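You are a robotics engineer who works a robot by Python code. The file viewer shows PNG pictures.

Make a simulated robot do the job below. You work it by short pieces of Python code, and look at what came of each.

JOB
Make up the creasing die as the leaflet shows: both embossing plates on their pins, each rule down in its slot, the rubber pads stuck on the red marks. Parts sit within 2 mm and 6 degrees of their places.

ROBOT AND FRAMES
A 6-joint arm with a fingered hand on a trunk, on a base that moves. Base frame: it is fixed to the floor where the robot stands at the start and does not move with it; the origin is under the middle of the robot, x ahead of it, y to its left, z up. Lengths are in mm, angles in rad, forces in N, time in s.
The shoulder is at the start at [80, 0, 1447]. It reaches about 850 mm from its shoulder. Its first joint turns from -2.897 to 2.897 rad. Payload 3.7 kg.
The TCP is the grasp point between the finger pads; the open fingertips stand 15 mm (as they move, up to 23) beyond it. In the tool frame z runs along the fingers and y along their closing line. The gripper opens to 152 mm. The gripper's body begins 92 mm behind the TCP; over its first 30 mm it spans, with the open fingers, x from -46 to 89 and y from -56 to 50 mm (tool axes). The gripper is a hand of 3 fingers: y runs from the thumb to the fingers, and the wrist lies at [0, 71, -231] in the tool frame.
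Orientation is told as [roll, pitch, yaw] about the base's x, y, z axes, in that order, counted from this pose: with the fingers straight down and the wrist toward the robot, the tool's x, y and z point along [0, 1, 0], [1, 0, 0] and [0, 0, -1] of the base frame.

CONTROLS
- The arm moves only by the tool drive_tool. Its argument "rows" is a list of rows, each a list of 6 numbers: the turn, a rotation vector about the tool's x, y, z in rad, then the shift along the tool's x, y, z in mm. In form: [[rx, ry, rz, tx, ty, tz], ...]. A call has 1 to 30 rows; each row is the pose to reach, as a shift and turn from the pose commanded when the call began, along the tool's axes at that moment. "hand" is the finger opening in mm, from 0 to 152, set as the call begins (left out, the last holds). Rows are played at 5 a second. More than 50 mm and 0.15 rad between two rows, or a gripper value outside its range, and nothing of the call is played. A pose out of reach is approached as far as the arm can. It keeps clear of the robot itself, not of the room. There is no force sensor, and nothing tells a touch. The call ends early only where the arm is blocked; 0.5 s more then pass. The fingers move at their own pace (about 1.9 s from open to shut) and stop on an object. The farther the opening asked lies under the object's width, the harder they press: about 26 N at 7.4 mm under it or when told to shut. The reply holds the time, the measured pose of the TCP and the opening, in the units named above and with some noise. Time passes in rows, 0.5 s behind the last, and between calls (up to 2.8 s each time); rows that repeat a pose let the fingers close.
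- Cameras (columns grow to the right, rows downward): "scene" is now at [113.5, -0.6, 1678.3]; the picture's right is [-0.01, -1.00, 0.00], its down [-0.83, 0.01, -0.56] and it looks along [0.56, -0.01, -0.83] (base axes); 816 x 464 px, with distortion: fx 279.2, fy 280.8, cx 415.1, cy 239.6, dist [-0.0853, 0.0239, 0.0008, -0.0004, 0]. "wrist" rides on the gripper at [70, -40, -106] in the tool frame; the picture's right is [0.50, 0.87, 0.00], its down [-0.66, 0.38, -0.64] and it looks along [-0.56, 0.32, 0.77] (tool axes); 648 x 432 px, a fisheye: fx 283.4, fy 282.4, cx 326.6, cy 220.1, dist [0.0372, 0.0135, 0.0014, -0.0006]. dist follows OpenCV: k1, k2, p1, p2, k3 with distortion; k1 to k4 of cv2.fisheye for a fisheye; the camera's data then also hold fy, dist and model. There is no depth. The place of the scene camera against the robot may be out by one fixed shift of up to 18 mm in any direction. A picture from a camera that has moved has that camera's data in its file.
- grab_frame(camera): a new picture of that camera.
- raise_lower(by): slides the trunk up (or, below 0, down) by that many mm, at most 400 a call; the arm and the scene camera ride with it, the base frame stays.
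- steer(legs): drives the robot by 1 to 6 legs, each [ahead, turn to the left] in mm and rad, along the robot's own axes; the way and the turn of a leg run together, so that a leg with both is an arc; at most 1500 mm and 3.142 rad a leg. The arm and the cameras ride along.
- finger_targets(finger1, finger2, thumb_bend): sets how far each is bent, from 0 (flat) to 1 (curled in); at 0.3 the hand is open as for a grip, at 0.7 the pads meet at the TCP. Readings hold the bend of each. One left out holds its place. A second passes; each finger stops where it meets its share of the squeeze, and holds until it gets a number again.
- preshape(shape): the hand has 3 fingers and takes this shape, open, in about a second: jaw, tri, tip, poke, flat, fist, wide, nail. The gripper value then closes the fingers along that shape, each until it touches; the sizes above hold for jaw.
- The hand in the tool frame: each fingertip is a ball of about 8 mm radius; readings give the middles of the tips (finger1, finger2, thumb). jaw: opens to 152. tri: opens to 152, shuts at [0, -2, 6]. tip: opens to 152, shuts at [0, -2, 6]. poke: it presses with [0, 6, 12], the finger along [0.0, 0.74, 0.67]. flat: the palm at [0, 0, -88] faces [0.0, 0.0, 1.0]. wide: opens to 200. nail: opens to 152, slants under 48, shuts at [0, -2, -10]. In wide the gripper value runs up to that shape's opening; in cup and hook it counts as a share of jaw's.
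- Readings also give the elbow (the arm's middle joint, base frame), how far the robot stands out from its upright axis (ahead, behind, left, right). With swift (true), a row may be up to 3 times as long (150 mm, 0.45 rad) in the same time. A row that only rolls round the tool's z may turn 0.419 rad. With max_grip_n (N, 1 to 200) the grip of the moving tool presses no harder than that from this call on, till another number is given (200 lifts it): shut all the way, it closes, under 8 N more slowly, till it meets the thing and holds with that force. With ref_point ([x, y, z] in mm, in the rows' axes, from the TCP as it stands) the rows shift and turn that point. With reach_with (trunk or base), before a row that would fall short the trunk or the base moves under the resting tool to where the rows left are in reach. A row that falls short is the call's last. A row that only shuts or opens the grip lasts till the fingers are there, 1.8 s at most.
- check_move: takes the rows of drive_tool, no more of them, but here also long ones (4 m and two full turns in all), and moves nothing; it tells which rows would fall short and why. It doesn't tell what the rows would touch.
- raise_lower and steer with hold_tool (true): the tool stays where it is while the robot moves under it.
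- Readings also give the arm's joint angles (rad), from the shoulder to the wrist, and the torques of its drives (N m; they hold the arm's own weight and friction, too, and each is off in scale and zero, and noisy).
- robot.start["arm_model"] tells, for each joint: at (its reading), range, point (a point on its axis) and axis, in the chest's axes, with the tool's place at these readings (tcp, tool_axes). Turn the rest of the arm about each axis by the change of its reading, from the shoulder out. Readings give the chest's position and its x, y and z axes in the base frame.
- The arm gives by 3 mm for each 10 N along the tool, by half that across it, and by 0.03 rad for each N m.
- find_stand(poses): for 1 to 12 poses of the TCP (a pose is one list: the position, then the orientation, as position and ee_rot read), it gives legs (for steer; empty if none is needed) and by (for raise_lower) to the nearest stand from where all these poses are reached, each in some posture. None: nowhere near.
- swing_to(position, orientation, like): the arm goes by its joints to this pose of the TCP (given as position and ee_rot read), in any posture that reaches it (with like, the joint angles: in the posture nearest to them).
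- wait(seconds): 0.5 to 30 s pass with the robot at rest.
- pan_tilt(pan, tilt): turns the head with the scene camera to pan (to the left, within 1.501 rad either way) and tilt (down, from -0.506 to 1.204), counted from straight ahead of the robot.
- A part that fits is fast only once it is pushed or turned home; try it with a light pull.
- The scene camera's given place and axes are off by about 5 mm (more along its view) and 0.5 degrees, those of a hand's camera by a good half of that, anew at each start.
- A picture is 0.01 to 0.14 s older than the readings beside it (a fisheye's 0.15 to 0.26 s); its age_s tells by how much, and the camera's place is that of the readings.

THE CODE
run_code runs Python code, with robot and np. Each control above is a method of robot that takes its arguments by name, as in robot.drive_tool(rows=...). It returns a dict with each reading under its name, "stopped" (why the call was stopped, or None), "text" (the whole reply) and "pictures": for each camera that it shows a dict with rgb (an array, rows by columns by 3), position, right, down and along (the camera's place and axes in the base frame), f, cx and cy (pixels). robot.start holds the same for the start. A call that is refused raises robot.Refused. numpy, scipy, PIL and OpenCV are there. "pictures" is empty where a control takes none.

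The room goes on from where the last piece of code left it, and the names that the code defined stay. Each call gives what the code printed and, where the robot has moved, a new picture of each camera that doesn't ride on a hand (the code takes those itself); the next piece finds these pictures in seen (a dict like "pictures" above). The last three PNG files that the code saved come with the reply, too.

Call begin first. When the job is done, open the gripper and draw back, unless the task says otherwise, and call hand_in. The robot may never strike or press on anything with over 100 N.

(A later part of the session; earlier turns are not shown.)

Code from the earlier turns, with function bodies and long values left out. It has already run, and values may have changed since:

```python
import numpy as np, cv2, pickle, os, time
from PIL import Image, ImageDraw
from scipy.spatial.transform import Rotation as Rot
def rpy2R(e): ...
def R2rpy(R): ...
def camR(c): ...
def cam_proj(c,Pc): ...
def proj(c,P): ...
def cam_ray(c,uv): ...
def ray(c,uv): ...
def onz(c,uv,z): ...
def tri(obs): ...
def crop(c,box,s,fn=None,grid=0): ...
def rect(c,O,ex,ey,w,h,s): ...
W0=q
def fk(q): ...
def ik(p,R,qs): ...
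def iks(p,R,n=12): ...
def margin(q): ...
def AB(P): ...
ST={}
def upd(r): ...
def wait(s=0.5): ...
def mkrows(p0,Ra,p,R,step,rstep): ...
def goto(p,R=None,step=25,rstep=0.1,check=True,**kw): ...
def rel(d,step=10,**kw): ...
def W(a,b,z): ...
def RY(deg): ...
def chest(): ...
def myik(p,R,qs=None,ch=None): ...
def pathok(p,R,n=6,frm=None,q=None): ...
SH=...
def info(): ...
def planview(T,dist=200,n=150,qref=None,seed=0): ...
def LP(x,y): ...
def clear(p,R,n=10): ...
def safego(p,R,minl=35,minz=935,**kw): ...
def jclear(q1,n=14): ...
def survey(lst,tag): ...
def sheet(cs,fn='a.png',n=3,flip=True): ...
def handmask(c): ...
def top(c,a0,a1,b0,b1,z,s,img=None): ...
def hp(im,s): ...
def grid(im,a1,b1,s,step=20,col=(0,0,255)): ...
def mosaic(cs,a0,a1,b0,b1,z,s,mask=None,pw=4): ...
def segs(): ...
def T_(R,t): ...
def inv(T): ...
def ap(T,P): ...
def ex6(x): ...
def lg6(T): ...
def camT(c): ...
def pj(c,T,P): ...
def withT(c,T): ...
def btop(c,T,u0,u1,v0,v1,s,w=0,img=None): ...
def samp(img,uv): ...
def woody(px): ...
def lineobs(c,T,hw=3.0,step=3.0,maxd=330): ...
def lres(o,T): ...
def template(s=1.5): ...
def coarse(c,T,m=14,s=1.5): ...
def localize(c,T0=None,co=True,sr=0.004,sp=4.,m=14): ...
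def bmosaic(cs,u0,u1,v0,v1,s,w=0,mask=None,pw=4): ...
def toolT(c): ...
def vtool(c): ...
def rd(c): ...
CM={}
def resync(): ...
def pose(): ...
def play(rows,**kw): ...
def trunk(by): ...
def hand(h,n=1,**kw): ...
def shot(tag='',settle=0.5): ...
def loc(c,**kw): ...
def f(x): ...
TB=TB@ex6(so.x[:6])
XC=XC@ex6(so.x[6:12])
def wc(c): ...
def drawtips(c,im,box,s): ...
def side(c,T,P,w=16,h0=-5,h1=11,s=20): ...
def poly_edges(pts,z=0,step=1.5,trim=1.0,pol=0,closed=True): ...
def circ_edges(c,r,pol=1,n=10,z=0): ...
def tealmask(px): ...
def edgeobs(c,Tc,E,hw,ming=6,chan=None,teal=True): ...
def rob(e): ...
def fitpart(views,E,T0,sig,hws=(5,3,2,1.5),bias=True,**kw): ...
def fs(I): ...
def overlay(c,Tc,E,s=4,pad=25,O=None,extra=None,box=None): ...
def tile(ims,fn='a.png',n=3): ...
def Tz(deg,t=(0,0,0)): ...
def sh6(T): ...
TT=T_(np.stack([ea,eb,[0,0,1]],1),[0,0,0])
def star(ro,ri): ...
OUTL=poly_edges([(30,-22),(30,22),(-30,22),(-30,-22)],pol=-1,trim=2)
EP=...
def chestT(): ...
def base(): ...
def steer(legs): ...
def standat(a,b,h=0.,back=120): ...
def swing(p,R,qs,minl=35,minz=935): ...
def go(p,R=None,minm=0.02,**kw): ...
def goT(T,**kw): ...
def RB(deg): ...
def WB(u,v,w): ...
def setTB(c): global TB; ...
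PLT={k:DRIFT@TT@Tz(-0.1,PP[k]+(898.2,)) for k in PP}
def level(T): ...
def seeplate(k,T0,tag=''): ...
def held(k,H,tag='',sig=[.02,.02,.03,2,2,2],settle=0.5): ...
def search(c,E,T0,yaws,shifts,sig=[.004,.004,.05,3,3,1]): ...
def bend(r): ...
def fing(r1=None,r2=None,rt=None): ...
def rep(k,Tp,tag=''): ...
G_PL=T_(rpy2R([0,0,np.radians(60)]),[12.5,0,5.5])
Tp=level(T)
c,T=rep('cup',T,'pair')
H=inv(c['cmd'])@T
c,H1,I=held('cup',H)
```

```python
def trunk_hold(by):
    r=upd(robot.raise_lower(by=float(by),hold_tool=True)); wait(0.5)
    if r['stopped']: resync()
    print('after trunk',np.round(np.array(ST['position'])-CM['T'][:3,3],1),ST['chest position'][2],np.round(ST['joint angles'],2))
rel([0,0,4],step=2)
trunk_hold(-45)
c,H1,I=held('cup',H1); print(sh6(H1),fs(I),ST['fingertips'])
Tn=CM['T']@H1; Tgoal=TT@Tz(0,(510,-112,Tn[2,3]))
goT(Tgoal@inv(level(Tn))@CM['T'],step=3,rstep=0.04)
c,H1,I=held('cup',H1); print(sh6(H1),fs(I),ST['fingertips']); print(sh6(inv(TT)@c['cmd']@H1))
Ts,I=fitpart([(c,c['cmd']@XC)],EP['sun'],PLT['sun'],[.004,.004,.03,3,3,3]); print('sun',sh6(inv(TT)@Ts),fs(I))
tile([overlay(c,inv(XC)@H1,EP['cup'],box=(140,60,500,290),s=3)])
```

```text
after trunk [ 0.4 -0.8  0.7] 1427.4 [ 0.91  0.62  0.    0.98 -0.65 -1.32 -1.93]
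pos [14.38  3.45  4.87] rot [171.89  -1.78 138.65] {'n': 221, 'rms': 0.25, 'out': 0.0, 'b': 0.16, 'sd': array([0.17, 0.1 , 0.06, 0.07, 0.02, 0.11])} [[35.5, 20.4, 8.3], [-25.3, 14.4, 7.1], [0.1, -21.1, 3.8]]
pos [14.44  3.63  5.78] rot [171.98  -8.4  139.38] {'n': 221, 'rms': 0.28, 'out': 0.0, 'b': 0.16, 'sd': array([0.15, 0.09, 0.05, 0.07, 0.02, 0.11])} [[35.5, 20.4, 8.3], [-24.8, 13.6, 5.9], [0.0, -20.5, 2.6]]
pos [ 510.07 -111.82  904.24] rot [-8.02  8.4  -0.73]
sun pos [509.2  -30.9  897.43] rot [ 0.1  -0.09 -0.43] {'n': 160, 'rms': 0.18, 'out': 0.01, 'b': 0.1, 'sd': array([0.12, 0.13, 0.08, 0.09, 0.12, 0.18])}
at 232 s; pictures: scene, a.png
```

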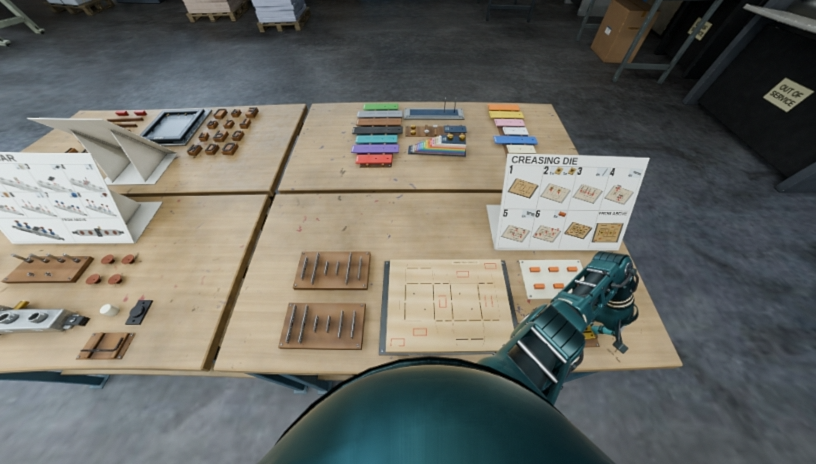

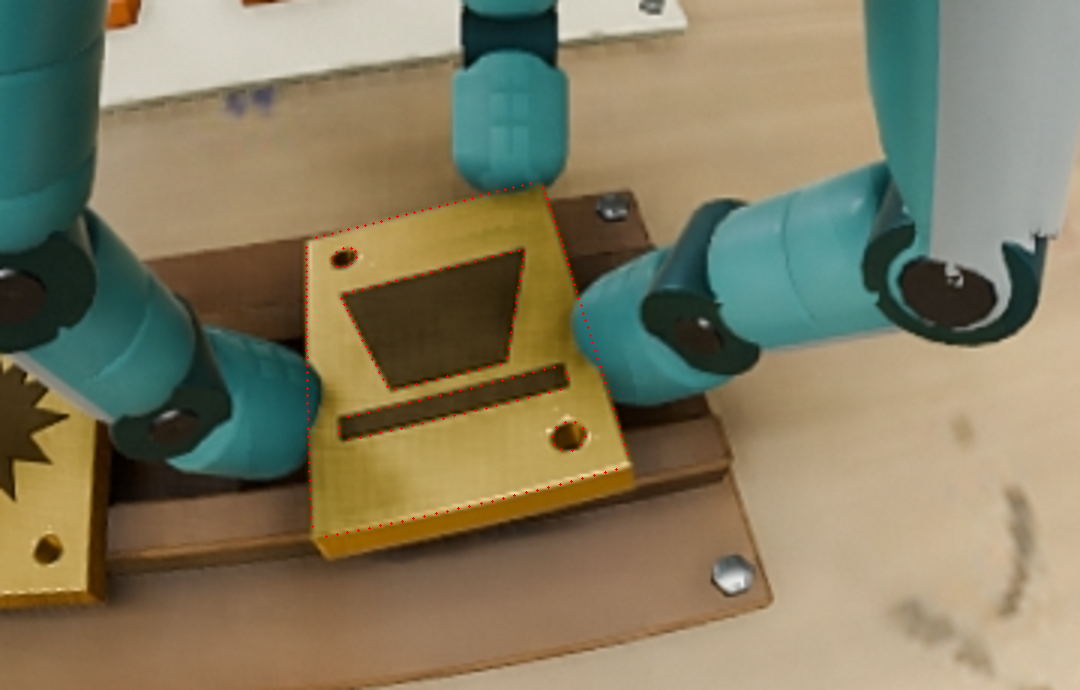

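```python
rel([0,0,-5],step=1.5); c,H1,I=held('cup',H1,sig=[.1,.1,.05,3,3,3]); print(sh6(H1),fs(I)); T=c['cmd']@H1; print(sh6(inv(TT)@T))
fing(44,34,34); c,T=rep('cup',T,'rel'); print(ST['fingertips'])
rel([0,0,15],step=4); hand(70); c,T=rep('cup',T,'up')
tile([overlay(c,inv(c['cmd']@XC)@T,EP['cup'],box=(140,60,500,290),s=3)])
```

```text
pos [14.74  3.75  4.96] rot [172.2   -0.23 138.12] {'n': 219, 'rms': 0.32, 'out': 0.0, 'b': 0.18, 'sd': array([0.19, 0.11, 0.07, 0.08, 0.02, 0.1 ])}
pos [ 509.93 -111.54  900.07] rot [-7.8   0.23  0.53]
rel pos [ 508.53 -114.89  897.23] rot [ 0.54 -0.11 -2.96] | tool in plate pos [10.47 -8.6   7.85] rot [-179.51    0.24  141.61] 238 0.24 tips [[-4.7, 29.4, -0.8], [45.1, -13.8, 1.3], [-7.6, -31.7, 4.6]] 47.3
[[35.5, 20.4, 8.3], [-30.3, 17.5, 6.5], [-0.2, -29.3, 3.5]]
up pos [ 508.6  -114.26  897.3 ] rot [ 0.87 -0.01 -2.81] | tool in plate pos [10.39 -8.99 22.86] rot [-179.31    0.53  141.46] 258 0.27 tips [[-5.5, 30.5, 16.1], [52.5, -16.3, 17.2], [-16.5, -42.2, 16.8]] 70.3
at 238 s; pictures: scene, a.png
```

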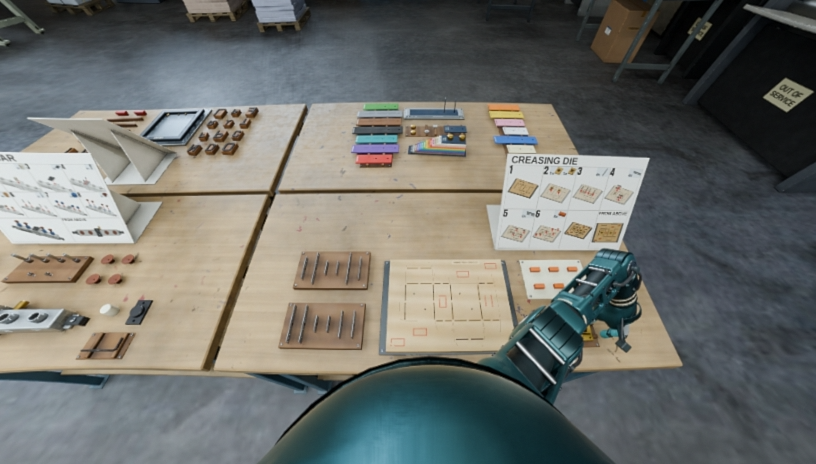

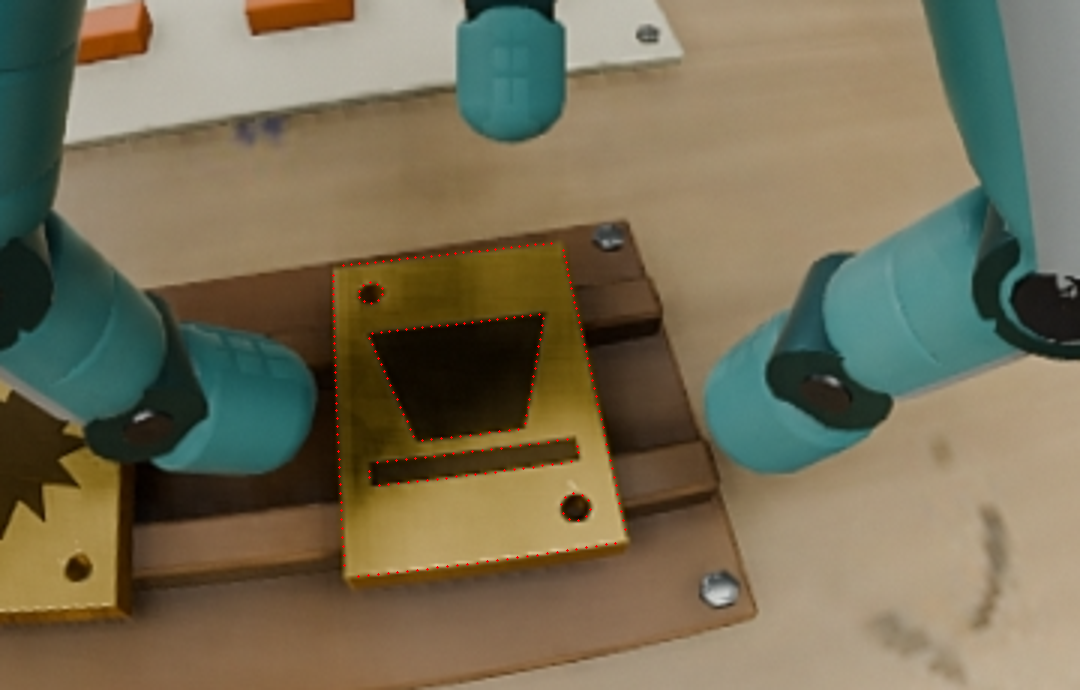

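```python
PLT['cup']=level(T)
for h in (200,260,320,380):
    P=onz(W0,[(235,100),(160,27),(118,58),(180,162),(220,55),(218,145)],h); print(h,np.hypot(P[:,0],P[:,1]).round())
print('foot',np.hypot(*onz(W0,[(247,95),(235,50),(243,118)],15)[:,:2].T).round())
def steer_hold(legs):
    r=upd(robot.steer(legs=[[float(a),float(b)] for a,b in legs],hold_tool=True)); wait(0.6)
    print('after steer',np.round(np.array(ST['position'])-CM['T'][:3,3],1),np.round(base(),3),np.round(ST['joint angles'],2))
    if r['stopped']: resync(); raise Exception('steer stopped')
go(W(520,-80,960),RY(80)); go(W(620,270,1000),RY(125)); trunk(45); go(W(620,270,1020))
p=W(620,270,1020); R=RY(-150); q,e,m=myik(p,R,[0.2,0.2,0,1.9,0.5,-1.6,2.3]); print(q,e,m,jclear(q))
swing(p,R,q); info()
```

```text
200 [253. 268. 277. 281. 256. 260.]
260 [271. 269. 248. 247. 278. 256.]
320 [290. 275. 224. 219. 300. 257.]
380 [311. 284. 209. 199. 322. 264.]
foot [254. 252. 273.]
[ 0.328  0.142  0.     2.011  0.506 -1.638  2.46 ] 2.6208387229383207e-13 0.3693254131604409 (153, 972)
tcp [ 620.  270. 1020.] rp [0. 0.] yawT -150.0 q [ 0.33  0.14  0.    2.01  0.51 -1.64  2.46] grip 70.4 t 251.3
at 251 s; pictures: scene
```

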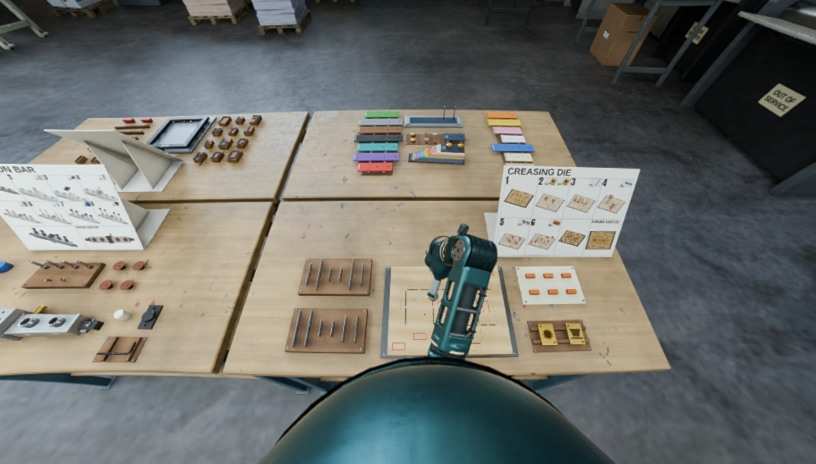

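```python
go(W(560,150,1000),RY(-160))
steer_hold([[-15,0],[0,np.pi/2]])
a0,b0,h0=base(); steer_hold([[190-b0,0]])
upd(robot.pan_tilt(pan=-1.5,tilt=0.97))
G_PL=T_(rpy2R([0,0,np.pi]),[-29.5,0,6.0])
Tp=PLT['cup']
go(W(500,-60,970),RY(-175)); goT(Tp@T_(np.eye(3),[0,0,25])@G_PL); info()
hand(40,max_grip_n=14); fing(18,18,76); c,T=rep('cup',Tp,'hover'); print(ST['fingertips'],ST['bend'])
tile([overlay(c,inv(c['cmd']@XC)@T,EP['cup'],box=(140,40,540,290),s=3)])
```

```text
after steer [3.3 6.7 1.5] [161.4   340.      1.412] [ 2.14  0.43  0.    1.5   0.61 -1.56  2.16]
after steer [7.  9.5 1.4] [138.    193.      1.414] [ 1.79  0.26  0.    1.76  0.46 -1.48  2.48]
reading is 9.9 mm off the command
reading is 74.0 mm off the command
tcp [ 479.1 -112.8  928.3] rp [0. 0.] yawT 177.2 q [ 2.28  0.44  0.    1.35  0.57 -1.39  2.19] grip 70.4 t 275.8
reading is 73.9 mm off the command
hover pos [ 504.88 -105.74  892.56] rot [ 5.36  0.33 -8.16] | tool in plate pos [-24.69  -7.28  36.44] rot [179.83  -5.37 -84.63] 70 0.21 tips [[-32.9, -26.6, 32.0], [-36.1, 7.2, 28.4], [52.4, -0.6, 29.7]] 73.6
[[18.0, 10.0, 6.2], [-16.2, 10.0, 6.6], [-0.1, -77.4, 6.5]] [0.64, 0.64, 0.37]
at 279 s; pictures: scene, a.png
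```

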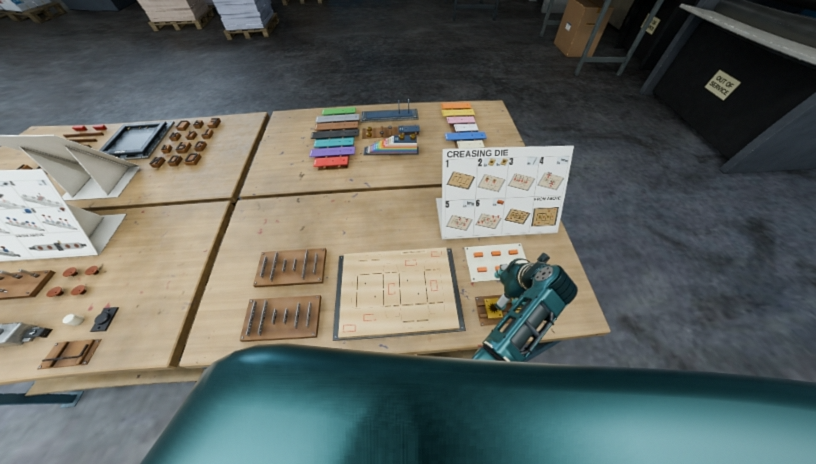

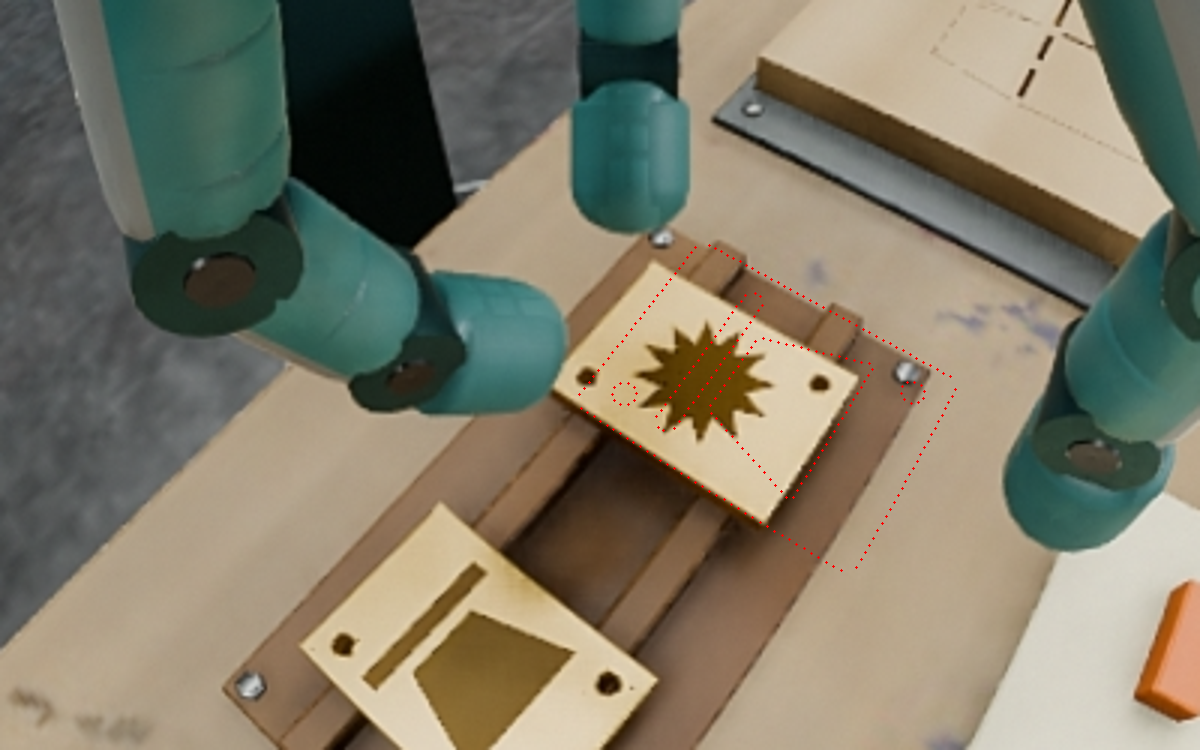

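```python
print(ST['text'])
resync(); info()
Tt=Tp@T_(np.eye(3),[0,0,25])@G_PL
p0,Ra=pose(); rows=mkrows(p0,Ra,Tt[:3,3],Tt[:3,:3],25,0.1)
r=robot.check_move(rows=[[float(x) for x in w] for w in rows]); print(r['text'])
```

```text
time: 279.1
position: [446.0, -243.4, 967.3]
ee_rot: [-0.005, -0.001, 2.848]
grip_width: 73.6
shape: fingers
bend: [0.64, 0.64, 0.37]
fingertips: [[18.0, 10.0, 6.2], [-16.2, 10.0, 6.6], [-0.1, -77.4, 6.5]]
joint angles: [2.281, 0.44, 0.0, 1.353, 0.571, -1.386, 2.19]
joint torques: [-0.6, 12.87, 0.57, 5.32, 0.41, 0.21, -0.11]
elbow: [301.8, 25.8, 1177.6]
trunk travel left (down, up): [-829.0, 11.0]
robot x, y, heading: [203.5, 126.1, 1.027]
stands out: [268.0, 272.0, 304.0, 488.0]
chest position: [200.5, 127.7, 1469.6]
chest axes: [[0.5202, 0.8541, 0.0001], [-0.8541, 0.5202, 0.0001], [0.0001, -0.0001, 1.0]]
head pan, tilt: [-1.499, 0.972]
tcp [505.  -55.6 967.3] rp [-0.005 -0.001] yawT -174.5 q [ 2.28  0.44  0.    1.35  0.57 -1.39  2.19] grip 73.6 t 279.1
would fall short: row 1, 2, 3 (row 1: the arm would meet the robot's body; short by 24.0 mm and 0.052 rad; no clear posture reaches the last pose from here; it does with the base -100.0 mm ahead and 0.0 to the left; it does with the tool turned by [-0.087, 0.244, 0.0] rad about the base axes; with reach_with the robot looks for a place from which the rows are in reach)
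fingertips at the last pose, as now bent (base frame): [[385.0, -298.0, 921.0], [400.0, -266.0, 921.0], [471.0, -318.0, 920.0]]
at 279 s; pictures: scene
```

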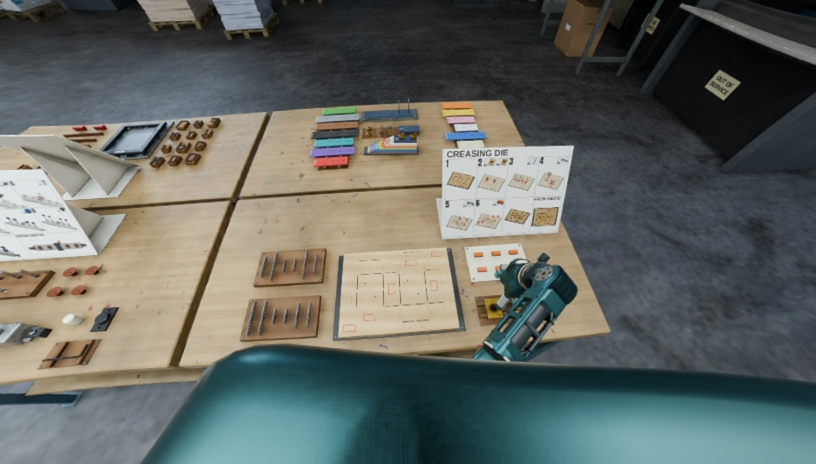

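```python
lib8=r'''
def go(p,R=None,minm=0.02,tol=5,step=25,rstep=0.1,**kw):
    p0,Ra=pose()
    if R is None: R=Ra
    ok=pathok(p,R,6)
    if not ok[0] or ok[1]<minm or ok[2]<0.3: raise Exception('path %s'%(ok,))
    if np.linalg.norm(np.array(p)-p0)>12:
        t=robot.check_move(rows=[[float(x) for x in w] for w in mkrows(p0,Ra,p,R,60,0.3)][:30])['text']
        if 'fall short' in t.split('\n')[0] and 'would' in t.split('\n')[0]: raise Exception(t)
    r=goto(p,R,step=step,rstep=rstep,**kw)
    if r['stopped']: raise Exception('stopped')
    d=np.linalg.norm(np.array(r['position'])-CM['T'][:3,3])
    if d>tol: resync(); raise Exception('off by %.1f'%d)
    return r
def fixcmd():
    """make the commanded pose a known one again"""
    p,R=pose(); R=rpy2R([0,0,R2rpy(R)[2]]) if np.abs(R2rpy(R)[:2]).max()<0.03 else R
    r=upd(robot.swing_to(position=[float(x) for x in p],orientation=[float(x) for x in R2rpy(R)],like=list(ST['joint angles']))); CM['T']=T_(R,p)
def steer_hold(legs):
    r=upd(robot.steer(legs=[[float(a),float(b)] for a,b in legs],hold_tool=True)); wait(0.6)
    print('after steer',np.round(np.array(ST['position'])-CM['T'][:3,3],1),np.round(base(),3),np.round(ST['joint angles'],2))
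    resync()
    if r['stopped']: raise Exception('steer stopped')
'''
open('lib8.py','w').write(lib8); exec(lib8)
print(robot.check_move(rows=[[0,0,0,0,0,-5.]])['text'])
upd(robot.pan_tilt(pan=0,tilt=0.97))
steer_hold([[0,-1.5]]); go(W(540,0,990),RY(-178))
steer_hold([[0,-np.pi/2-base()[2]]])
if abs(base()[2]+np.pi/2)>0.04: steer_hold([[0,-np.pi/2-base()[2]]])
steer_hold([[-(320-base()[1]),0]])
upd(robot.pan_tilt(pan=1.2,tilt=0.97))
fixcmd(); info()
```

```text
every row is in reach
fingertips at the last pose, as now bent (base frame): [[433.0, -257.0, 965.0], [443.0, -223.0, 965.0], [521.0, -264.0, 964.0]]
after steer [4.4 2.7 0.4] [136.7   194.4    -0.078] [ 0.76  0.12  0.    1.83  0.55 -1.51  2.29]
after steer [-2.5 -2.  -0.3] [136.9   194.4    -1.574] [-1.23  0.19  0.    1.82  0.24 -1.36  2.8 ]
after steer [-2.7 -3.3  1. ] [138.9   317.2    -1.578] [-0.94  0.36  0.    1.57  0.41 -1.36  2.51]
tcp [537.3  -6.9 990.7] rp [0. 0.] yawT -178.5 q [-0.94  0.36  0.    1.57  0.41 -1.37  2.51] grip 78.7 t 314.6
at 315 s; pictures: scene
```

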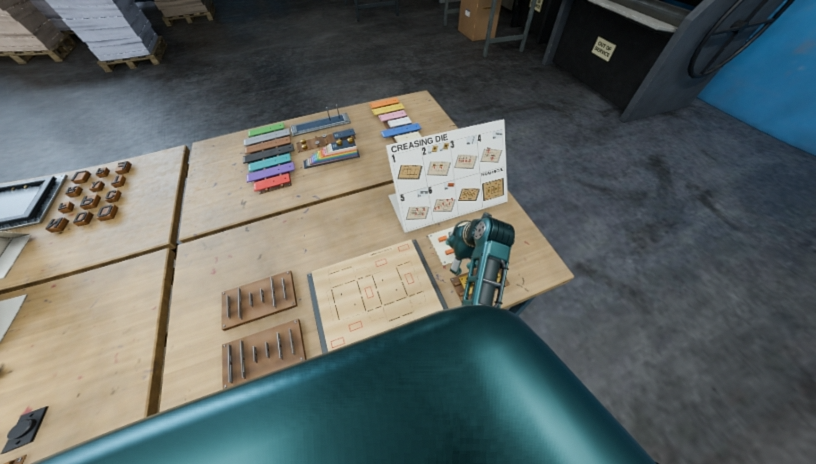

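```python
G_PL=T_(rpy2R([0,0,np.pi]),[-30,0,6.0])
goT(Tp@T_(np.eye(3),[0,0,25])@G_PL); info()
c,T=rep('cup',Tp,'hover'); print(ST['fingertips'],ST['bend'])
Tp=level(T); goT(Tp@T_(np.eye(3),[0,0,11])@G_PL,step=5); c,T=rep('cup',Tp,'hover')
tile([overlay(c,inv(c['cmd']@XC)@T,EP['cup'],box=(140,40,540,290),s=3)])
```

```text
tcp [ 478.6 -112.8  928.3] rp [0. 0.] yawT 177.2 q [-0.67  0.43  0.    1.22  0.56 -1.21  2.19] grip 78.7 t 316.3
hover pos [ 509.07 -115.7   897.26] rot [ 0.08 -0.53 -3.1 ] | tool in plate pos [-30.26   1.31  31.32] rot [179.47  -0.08 -89.7 ] 258 0.13 tips [[-40.2, -16.8, 25.2], [-40.4, 17.4, 24.8], [51.4, 1.6, 24.0]] 78.7
[[18.0, 10.0, 6.2], [-16.2, 10.0, 6.6], [0.1, -81.7, 6.6]] [0.64, 0.64, 0.35]
hover pos [ 507.97 -114.58  897.52] rot [-0.1  -0.44 -2.87] | tool in plate pos [-28.71  -0.97  16.97] rot [179.56   0.1  -90.23] 257 0.18 tips [[-38.8, -18.9, 10.8], [-38.7, 15.3, 10.5], [52.9, -1.4, 9.7]] 78.7
at 318 s; pictures: scene, a.png
```

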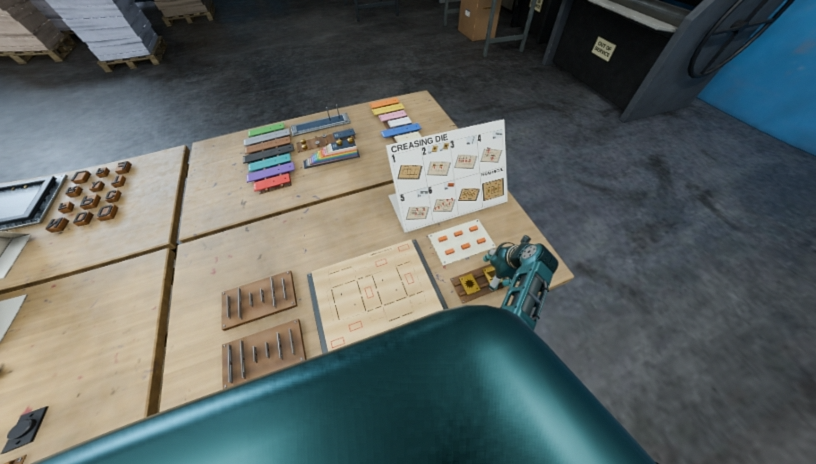

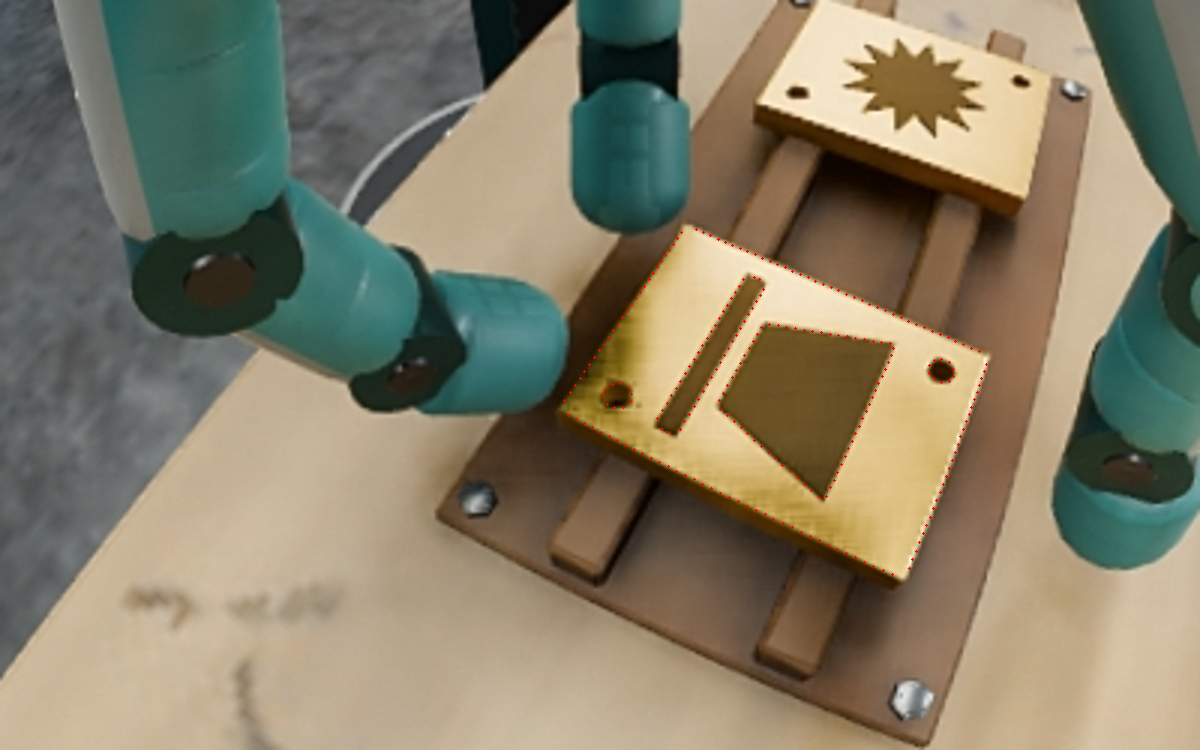

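```python
fing(14,14,76); print(ST['fingertips'],ST['bend'])
yp=np.mean([ST['fingertips'][0][1],ST['fingertips'][1][1]])
G_PL=T_(rpy2R([0,0,np.pi]),[-40+yp,0,6.0])
Tp=level(T); goT(Tp@G_PL,step=3); c,T=rep('cup',Tp,'down')
G_PL=T_(rpy2R([0,0,np.pi]),[-38+yp,0,6.0]); goT(level(T)@G_PL,step=2); c,T=rep('cup',T,'near')
for rt in (69,64,58):
    fing(None,None,rt); c,T=rep('cup',T,'t%d'%rt); print('   ',ST['fingertips'],ST['bend'])
tile([overlay(c,inv(c['cmd']@XC)@T,EP['cup'],box=(140,40,540,290),s=3)])
```

```text
[[14.1, 7.9, 6.0], [-13.5, 8.7, 6.4], [0.1, -81.7, 6.6]] [0.66, 0.66, 0.35]
down pos [ 508.14 -114.7   897.96] rot [-0.15 -0.24 -2.59] | tool in plate pos [-31.85   0.25   5.69] rot [179.76   0.15 -90.29] 244 0.18 tips [[-39.8, -13.8, -0.3], [-40.5, 13.8, -0.6], [49.8, -0.2, -1.3]] 75.8
near pos [ 508.4  -114.42  897.9 ] rot [-0.06 -0.18 -2.69] | tool in plate pos [-29.93  -0.35   6.15] rot [179.82   0.06 -89.9 ] 241 0.18 tips [[-37.8, -14.5, 0.2], [-38.7, 13.1, -0.2], [51.8, -0.3, -0.7]] 75.9
t69 pos [ 508.43 -114.36  897.89] rot [-0.05 -0.15 -2.66] | tool in plate pos [-29.96  -0.4    6.15] rot [179.85   0.05 -89.92] 240 0.18 tips [[-37.9, -14.5, 0.2], [-38.7, 13.1, -0.2], [43.7, 0.3, 0.4]] 68.3
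    [[14.1, 7.9, 6.0], [-13.5, 8.7, 6.4], [-0.6, -73.7, 5.6]] [0.66, 0.66, 0.38]
t64 pos [ 508.27 -114.35  898.05] rot [-0.02 -0.17 -2.67] | tool in plate pos [-29.79  -0.4    6.  ] rot [179.83   0.02 -89.92] 231 0.2 tips [[-37.9, -14.2, -1.0], [-38.5, 13.1, -0.4], [40.2, -0.4, 0.2]] 63.9
    [[13.8, 8.1, 7.0], [-13.5, 8.7, 6.4], [0.1, -70.0, 5.6]] [0.66, 0.66, 0.4]
t58 pos [ 505.84 -114.16  898.28] rot [-0.06 -0.88 -2.71] | tool in plate pos [-27.29  -0.5    6.09] rot [179.12   0.06 -89.87] 222 0.19 tips [[-36.6, -15.8, 0.9], [-36.2, 15.4, -0.9], [35.4, -0.5, -1.5]] 57.6
    [[15.3, 9.3, 5.3], [-15.9, 8.8, 7.1], [0.1, -62.8, 6.6]] [0.65, 0.65, 0.44]
at 327 s; pictures: scene, a.png
```

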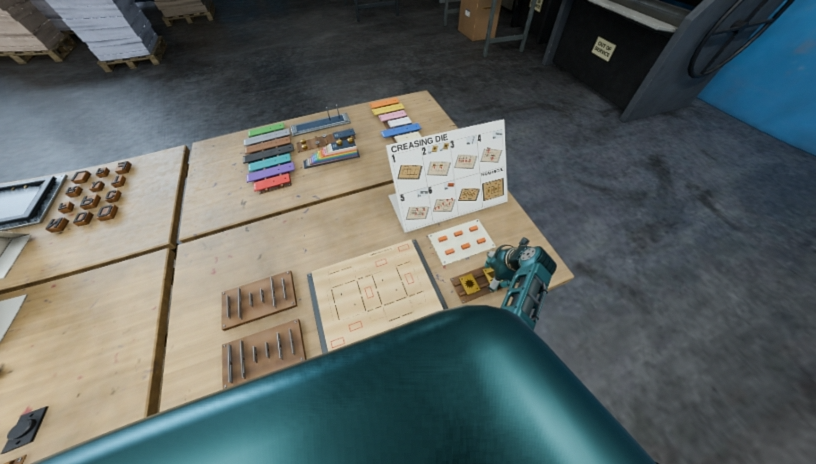

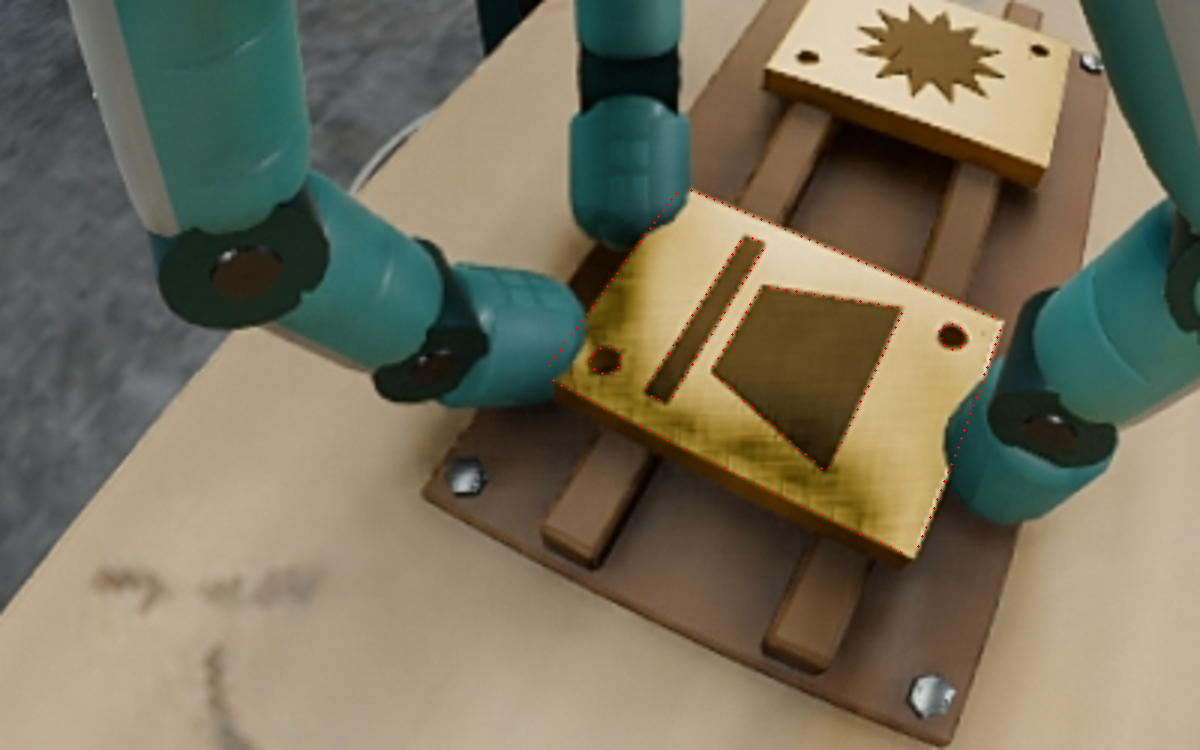

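```python
fing(None,None,55); c,T=rep('cup',T,'t55'); print('   ',ST['fingertips'],ST['bend'])
H=inv(c['cmd'])@T; print(sh6(H))
rel([0,0,4],step=1.5); c,H,I=held('cup',H); print(sh6(H),I['n'],ST['fingertips'])
wait(4); c,H,I=held('cup',H); print(sh6(H),I['n'],ST['fingertips'])
wait(4); c,H,I=held('cup',H); print(sh6(H),I['n'],ST['fingertips'])
tile([overlay(c,inv(XC)@H,EP['cup'],box=(140,40,540,290),s=3)])
```

```text
t55 pos [ 505.96 -114.06  898.35] rot [ 0.04 -0.89 -2.6 ] | tool in plate pos [-27.41  -0.54   6.04] rot [179.11  -0.04 -89.99] 222 0.18 tips [[-35.6, -14.4, 0.1], [-36.3, 15.4, -0.9], [35.8, -0.2, -0.2]] 57.5
    [[13.9, 8.1, 6.1], [-15.9, 8.8, 7.1], [-0.3, -63.3, 5.3]] [0.66, 0.65, 0.44]
pos [ -0.54 -27.5    5.61] rot [-179.96    0.89  -89.99]
pos [ -0.61 -27.49   5.83] rot [179.25   1.21 -89.95] 223 [[13.9, 8.1, 6.1], [-15.9, 8.8, 7.1], [-0.3, -63.3, 5.3]]
pos [ -0.62 -27.49   5.87] rot [179.28   1.27 -89.93] 223 [[13.9, 8.1, 6.1], [-15.9, 8.8, 7.1], [-0.3, -63.3, 5.3]]
pos [ -0.62 -27.49   5.85] rot [179.26   1.25 -89.94] 223 [[13.9, 8.1, 6.1], [-15.9, 8.8, 7.1], [-0.3, -63.3, 5.3]]
at 338 s; pictures: scene, a.png
```

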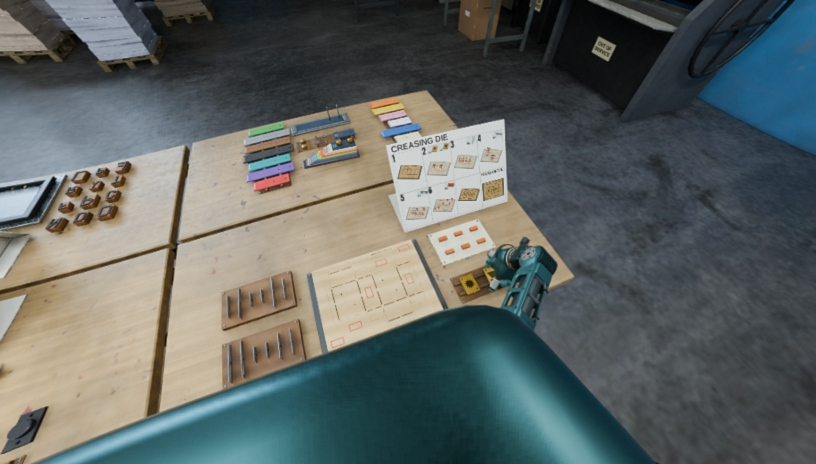

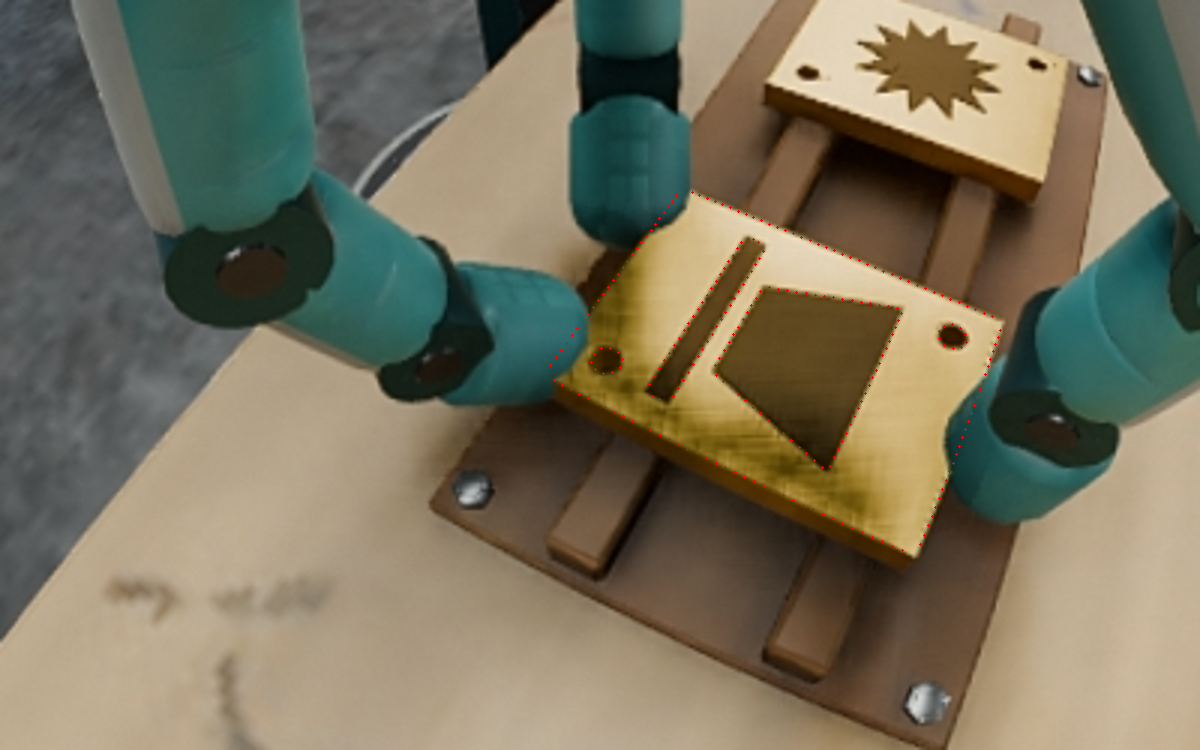

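```python
rel([0,0,28],step=6); go(W(520,100,936),RY(-180),step=15)
c,H,I=held('cup',H); print(sh6(H),I['n'])
steer_hold([[-225,0]]); fixcmd()
c,H,I=held('cup',H); print(sh6(H),I['n'])
def Tpart(u,v,w,yawd=0): return Tz(yawd,(u,v,w))
goT(TB@Tpart(0,65,30)@inv(H),step=15); info()
c,H,I=held('cup',H); loc(c); print(c['fit'],sh6(H),I['n']); P=c['T']@inv(XC)@H; print('plate in board',sh6(P))
Image.fromarray(c['rgb'][::-1,::-1]).resize((1296,864),Image.BICUBIC).save('a.png')
```

```text
pos [ -0.78 -27.42   6.37] rot [178.96   1.43 -89.93] 214
after steer [-1.4 -4.   0.6] [140.1   537.3    -1.578] [-0.72  0.57  0.    1.    0.56 -1.14  2.15]
pos [ -0.53 -27.49   5.95] rot [178.39   1.51 -90.  ] 219
tcp [567.9 328.6 935.7] rp [-0.028 -0.025] yawT 180.0 q [-1.22  0.27  0.    1.51  0.26 -1.15  2.77] grip 57.3 t 353.8
(289, 0.08, 0.0) pos [ -0.98 -27.38   6.7 ] rot [178.87   1.44 -89.93] 202
plate in board pos [ 0.28 65.33 29.5 ] rot [ 0.37  0.13 -0.21]
at 354 s; pictures: scene, a.png
```

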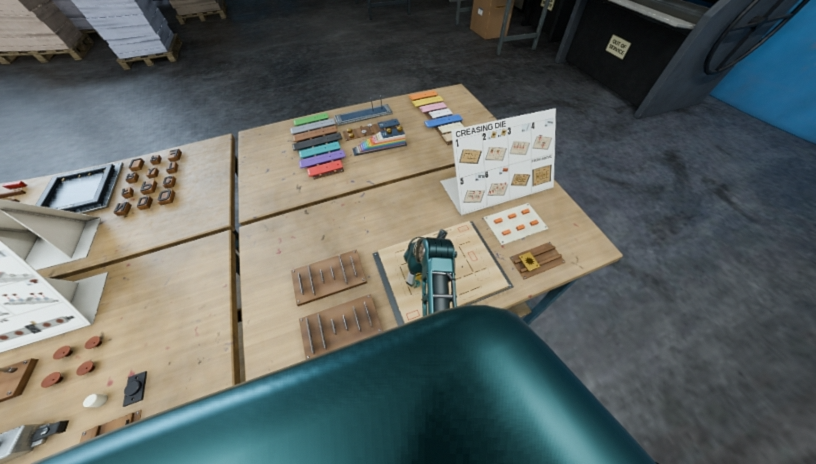

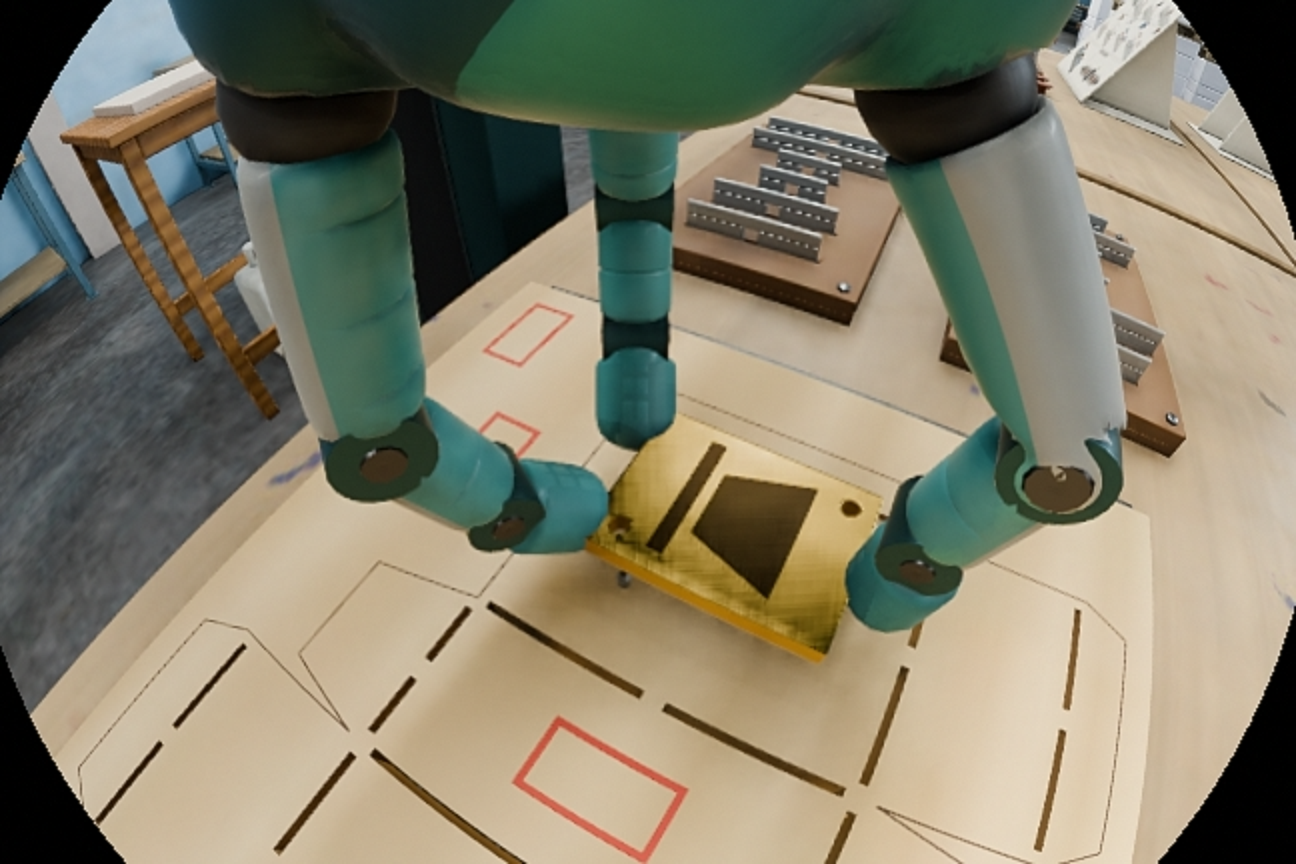

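```python
EE={k:EP[k][len(OUTL):] for k in EP}
OUT0=OUTL.copy(); OUT0[:,9]=0
for cc in SH[-6:]:
    H2,I=fitpart([(cc,XC)],EE['cup'],H,[.02,.02,.03,2,2,2],hws=(3,2,1.5))
    H3,I3=fitpart([(cc,XC)],np.vstack([EE['cup'],OUTL]),H,[.02,.02,.03,2,2,2],hws=(2,1.5,1.2),chan=(.5,.5,-1))
    o=edgeobs(cc,inv(XC)@T_(Rot.from_euler('xyz',[179.26,1.25,-89.94],degrees=True).as_matrix(),[-.62,-27.49,5.85]),EE['cup'],2)
    A=np.c_[o['n'],np.ones(len(o['n']))]; print(cc['i'],sh6(H2),I['b'],I['rms'],'|',sh6(H3),I3['rms'],'| px shift',np.round(np.linalg.lstsq(A,o['off'],rcond=None)[0],2))
tile([overlay(c,inv(XC)@H,EP['cup'],s=7,pad=12)])
```

```text
108 pos [ -0.73 -27.46   6.01] rot [-179.76    1.04  -89.8 ] 0.01 0.13 | pos [ -0.68 -27.44   5.77] rot [-179.52    1.2   -89.94] 0.2 | px shift [0.06 0.02 0.09]
109 pos [ -0.74 -27.46   6.03] rot [-179.73    1.06  -89.8 ] 0.01 0.13 | pos [ -0.66 -27.46   5.76] rot [-179.56    1.36  -89.87] 0.19 | px shift [0.07 0.01 0.1 ]
110 pos [ -0.73 -27.46   6.02] rot [-179.76    1.06  -89.8 ] 0.02 0.13 | pos [ -0.66 -27.46   5.74] rot [-179.53    1.33  -89.86] 0.19 | px shift [0.06 0.02 0.1 ]
111 pos [ -0.79 -27.46   6.14] rot [-179.75    0.89  -89.79] 0.03 0.15 | pos [ -0.75 -27.44   6.15] rot [-179.88    1.68  -89.8 ] 0.24 | px shift [0.04 0.02 0.09]
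112 pos [ -0.75 -27.46   6.12] rot [-179.82    0.98  -89.8 ] 0.01 0.13 | pos [ -0.95 -27.33   6.43] rot [-179.42    1.47  -90.01] 0.3 | px shift [0.05 0.02 0.04]
113 pos [ -0.79 -27.46   6.22] rot [-179.79    0.92  -89.83] 0.04 0.12 | pos [ -0.87 -27.44   6.52] rot [-179.84    1.01  -89.87] 0.27 | px shift [ 0.04 -0.09  0.1 ]
at 354 s; pictures: a.png
```

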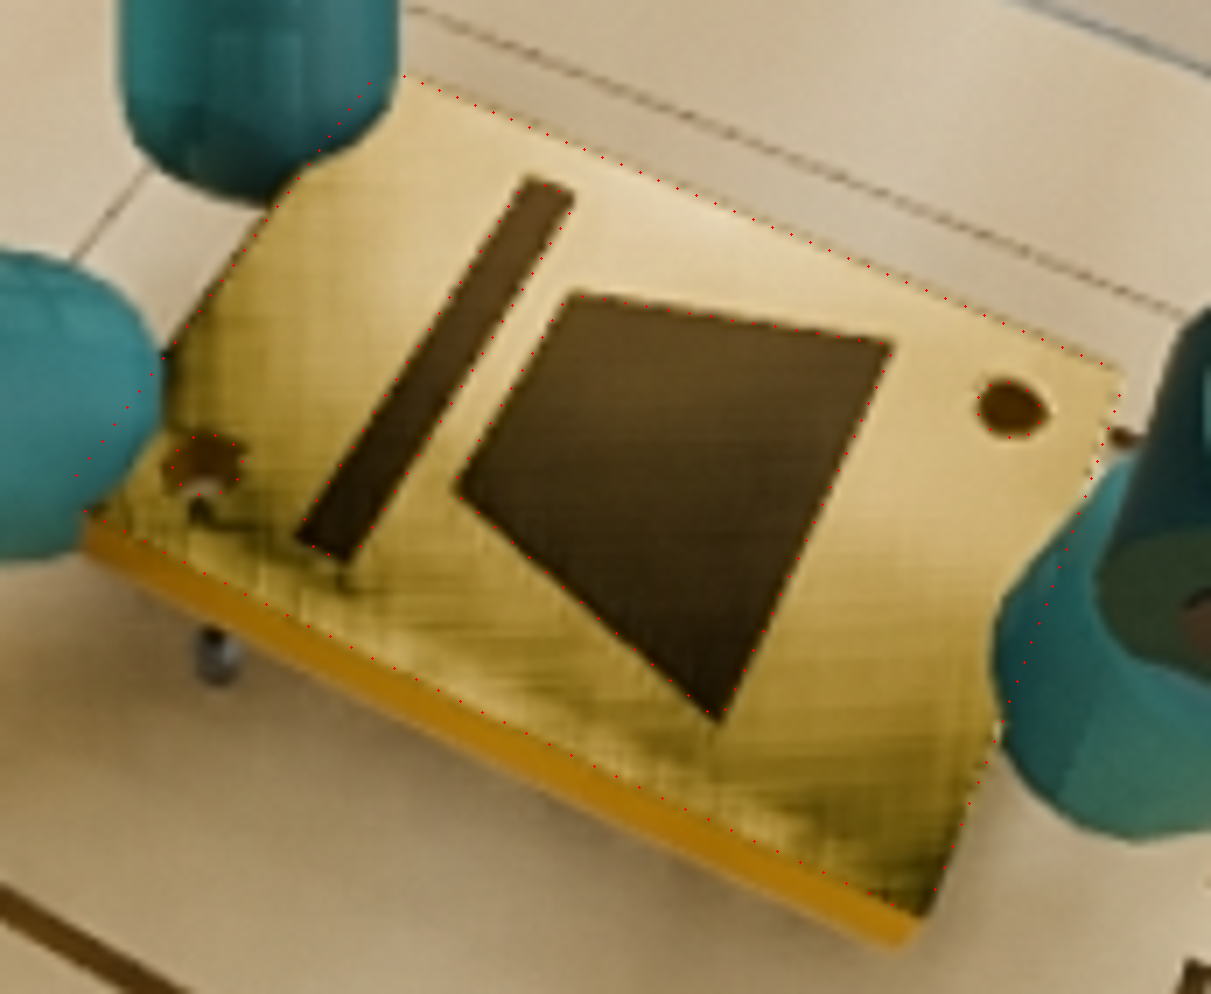

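```python
def held(k,H,tag='',sig=[.02,.02,.03,2,2,2],settle=0.5):
    c=shot(tag,settle); H2,I=fitpart([(c,XC)],EE[k],H,sig); return c,H2,I
def nudge(P,Pg,gain=1.,step=3,rot=True):
    """move the held part from P to Pg (both in the board frame)"""
    B=CM['T']@inv(P@inv(H)) ; B=T_(TB[:3,:3],B[:3,3])
    dp=(Pg[:3,3]-P[:3,3])*gain; rv=Rot.from_matrix(Pg[:3,:3]@P[:3,:3].T).as_rotvec()*gain*(1 if rot is True else np.array(rot))
    Rw=Rot.from_rotvec(TB[:3,:3]@rv).as_matrix(); pc=(CM['T']@H)[:3,3]
    Tn=T_(Rw,pc+TB[:3,:3]@dp-Rw@pc)@CM['T']
    return goto(Tn[:3,3],Tn[:3,:3],step=step,rstep=0.03)
def meas_plate(k):
    global H
    c,H,I=held(k,H); 
    if loc(c) is None or I['n']<50: raise Exception('lost')
    P=c['T']@inv(XC)@H; print(c['i'],'plate',sh6(P),'| in hand',sh6(H),c['fit'],I['rms'],'cmd z %.1f'%((inv(TB)@c['cmd']@H)[2,3])); return c,P
def servo_plate(k,v,w,tol=0.3,n=7):
    for i in range(n):
        c,P=meas_plate(k); Pg=Tpart(0,v,w); e=np.abs(ap(P,[[23,15,-6],[-23,-15,-6]])-ap(Pg,[[23,15,-6],[-23,-15,-6]]))
        if e[:,:2].max()<tol and e[:,2].max()<0.8: return c,P
        nudge(P,Pg,gain=1 if e.max()>1.5 else 0.7)
    return meas_plate(k)
c,P=servo_plate('cup',65,13)
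tile([overlay(c,inv(XC)@H,EP['cup'],s=6,pad=22)])
```

```text
114 plate pos [ 0.33 65.09 29.9 ] rot [ 1.68  0.63 -0.29] | in hand pos [ -0.79 -27.46   6.22] rot [-179.81    0.94  -89.82] (289, 0.08, 0.0) 0.12 cmd z 29.7
115 plate pos [ 0.78 65.49 12.93] rot [0.36 0.01 0.23] | in hand pos [ -0.75 -27.46   6.19] rot [-179.72    1.02  -89.83] (309, 0.09, 0.0) 0.1 cmd z 12.9
116 plate pos [ 0.19 65.76 13.4 ] rot [-0.32 -0.12  0.26] | in hand pos [ -0.77 -27.47   6.22] rot [-179.75    0.94  -89.86] (307, 0.08, 0.0) 0.12 cmd z 12.9
117 plate pos [ 0.02 64.43 12.74] rot [ 0.14 -0.23 -0.25] | in hand pos [ -0.77 -27.47   6.21] rot [-179.77    0.98  -89.87] (312, 0.08, 0.0) 0.12 cmd z 12.6
118 plate pos [-0.76 64.98 13.21] rot [ 0.17 -0.23 -0.26] | in hand pos [ -0.76 -27.46   6.2 ] rot [-179.73    0.98  -89.84] (308, 0.08, 0.0) 0.12 cmd z 12.8
119 plate pos [-0.32 65.03 12.89] rot [-0.23  0.03  0.24] | in hand pos [ -0.77 -27.46   6.2 ] rot [-179.68    1.    -89.84] (306, 0.07, 0.0) 0.1 cmd z 12.7
120 plate pos [-0.32 65.01 12.87] rot [-0.3   0.06  0.26] | in hand pos [ -0.77 -27.47   6.21] rot [-179.75    0.96  -89.87] (307, 0.07, 0.0) 0.12 cmd z 12.7
121 plate pos [ 0.55 64.57 12.9 ] rot [ 0.41  0.42 -0.26] | in hand pos [ -0.76 -27.46   6.2 ] rot [-179.71    1.    -89.85] (311, 0.08, 0.0) 0.12 cmd z 12.8
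at 363 s; pictures: scene, a.png
```

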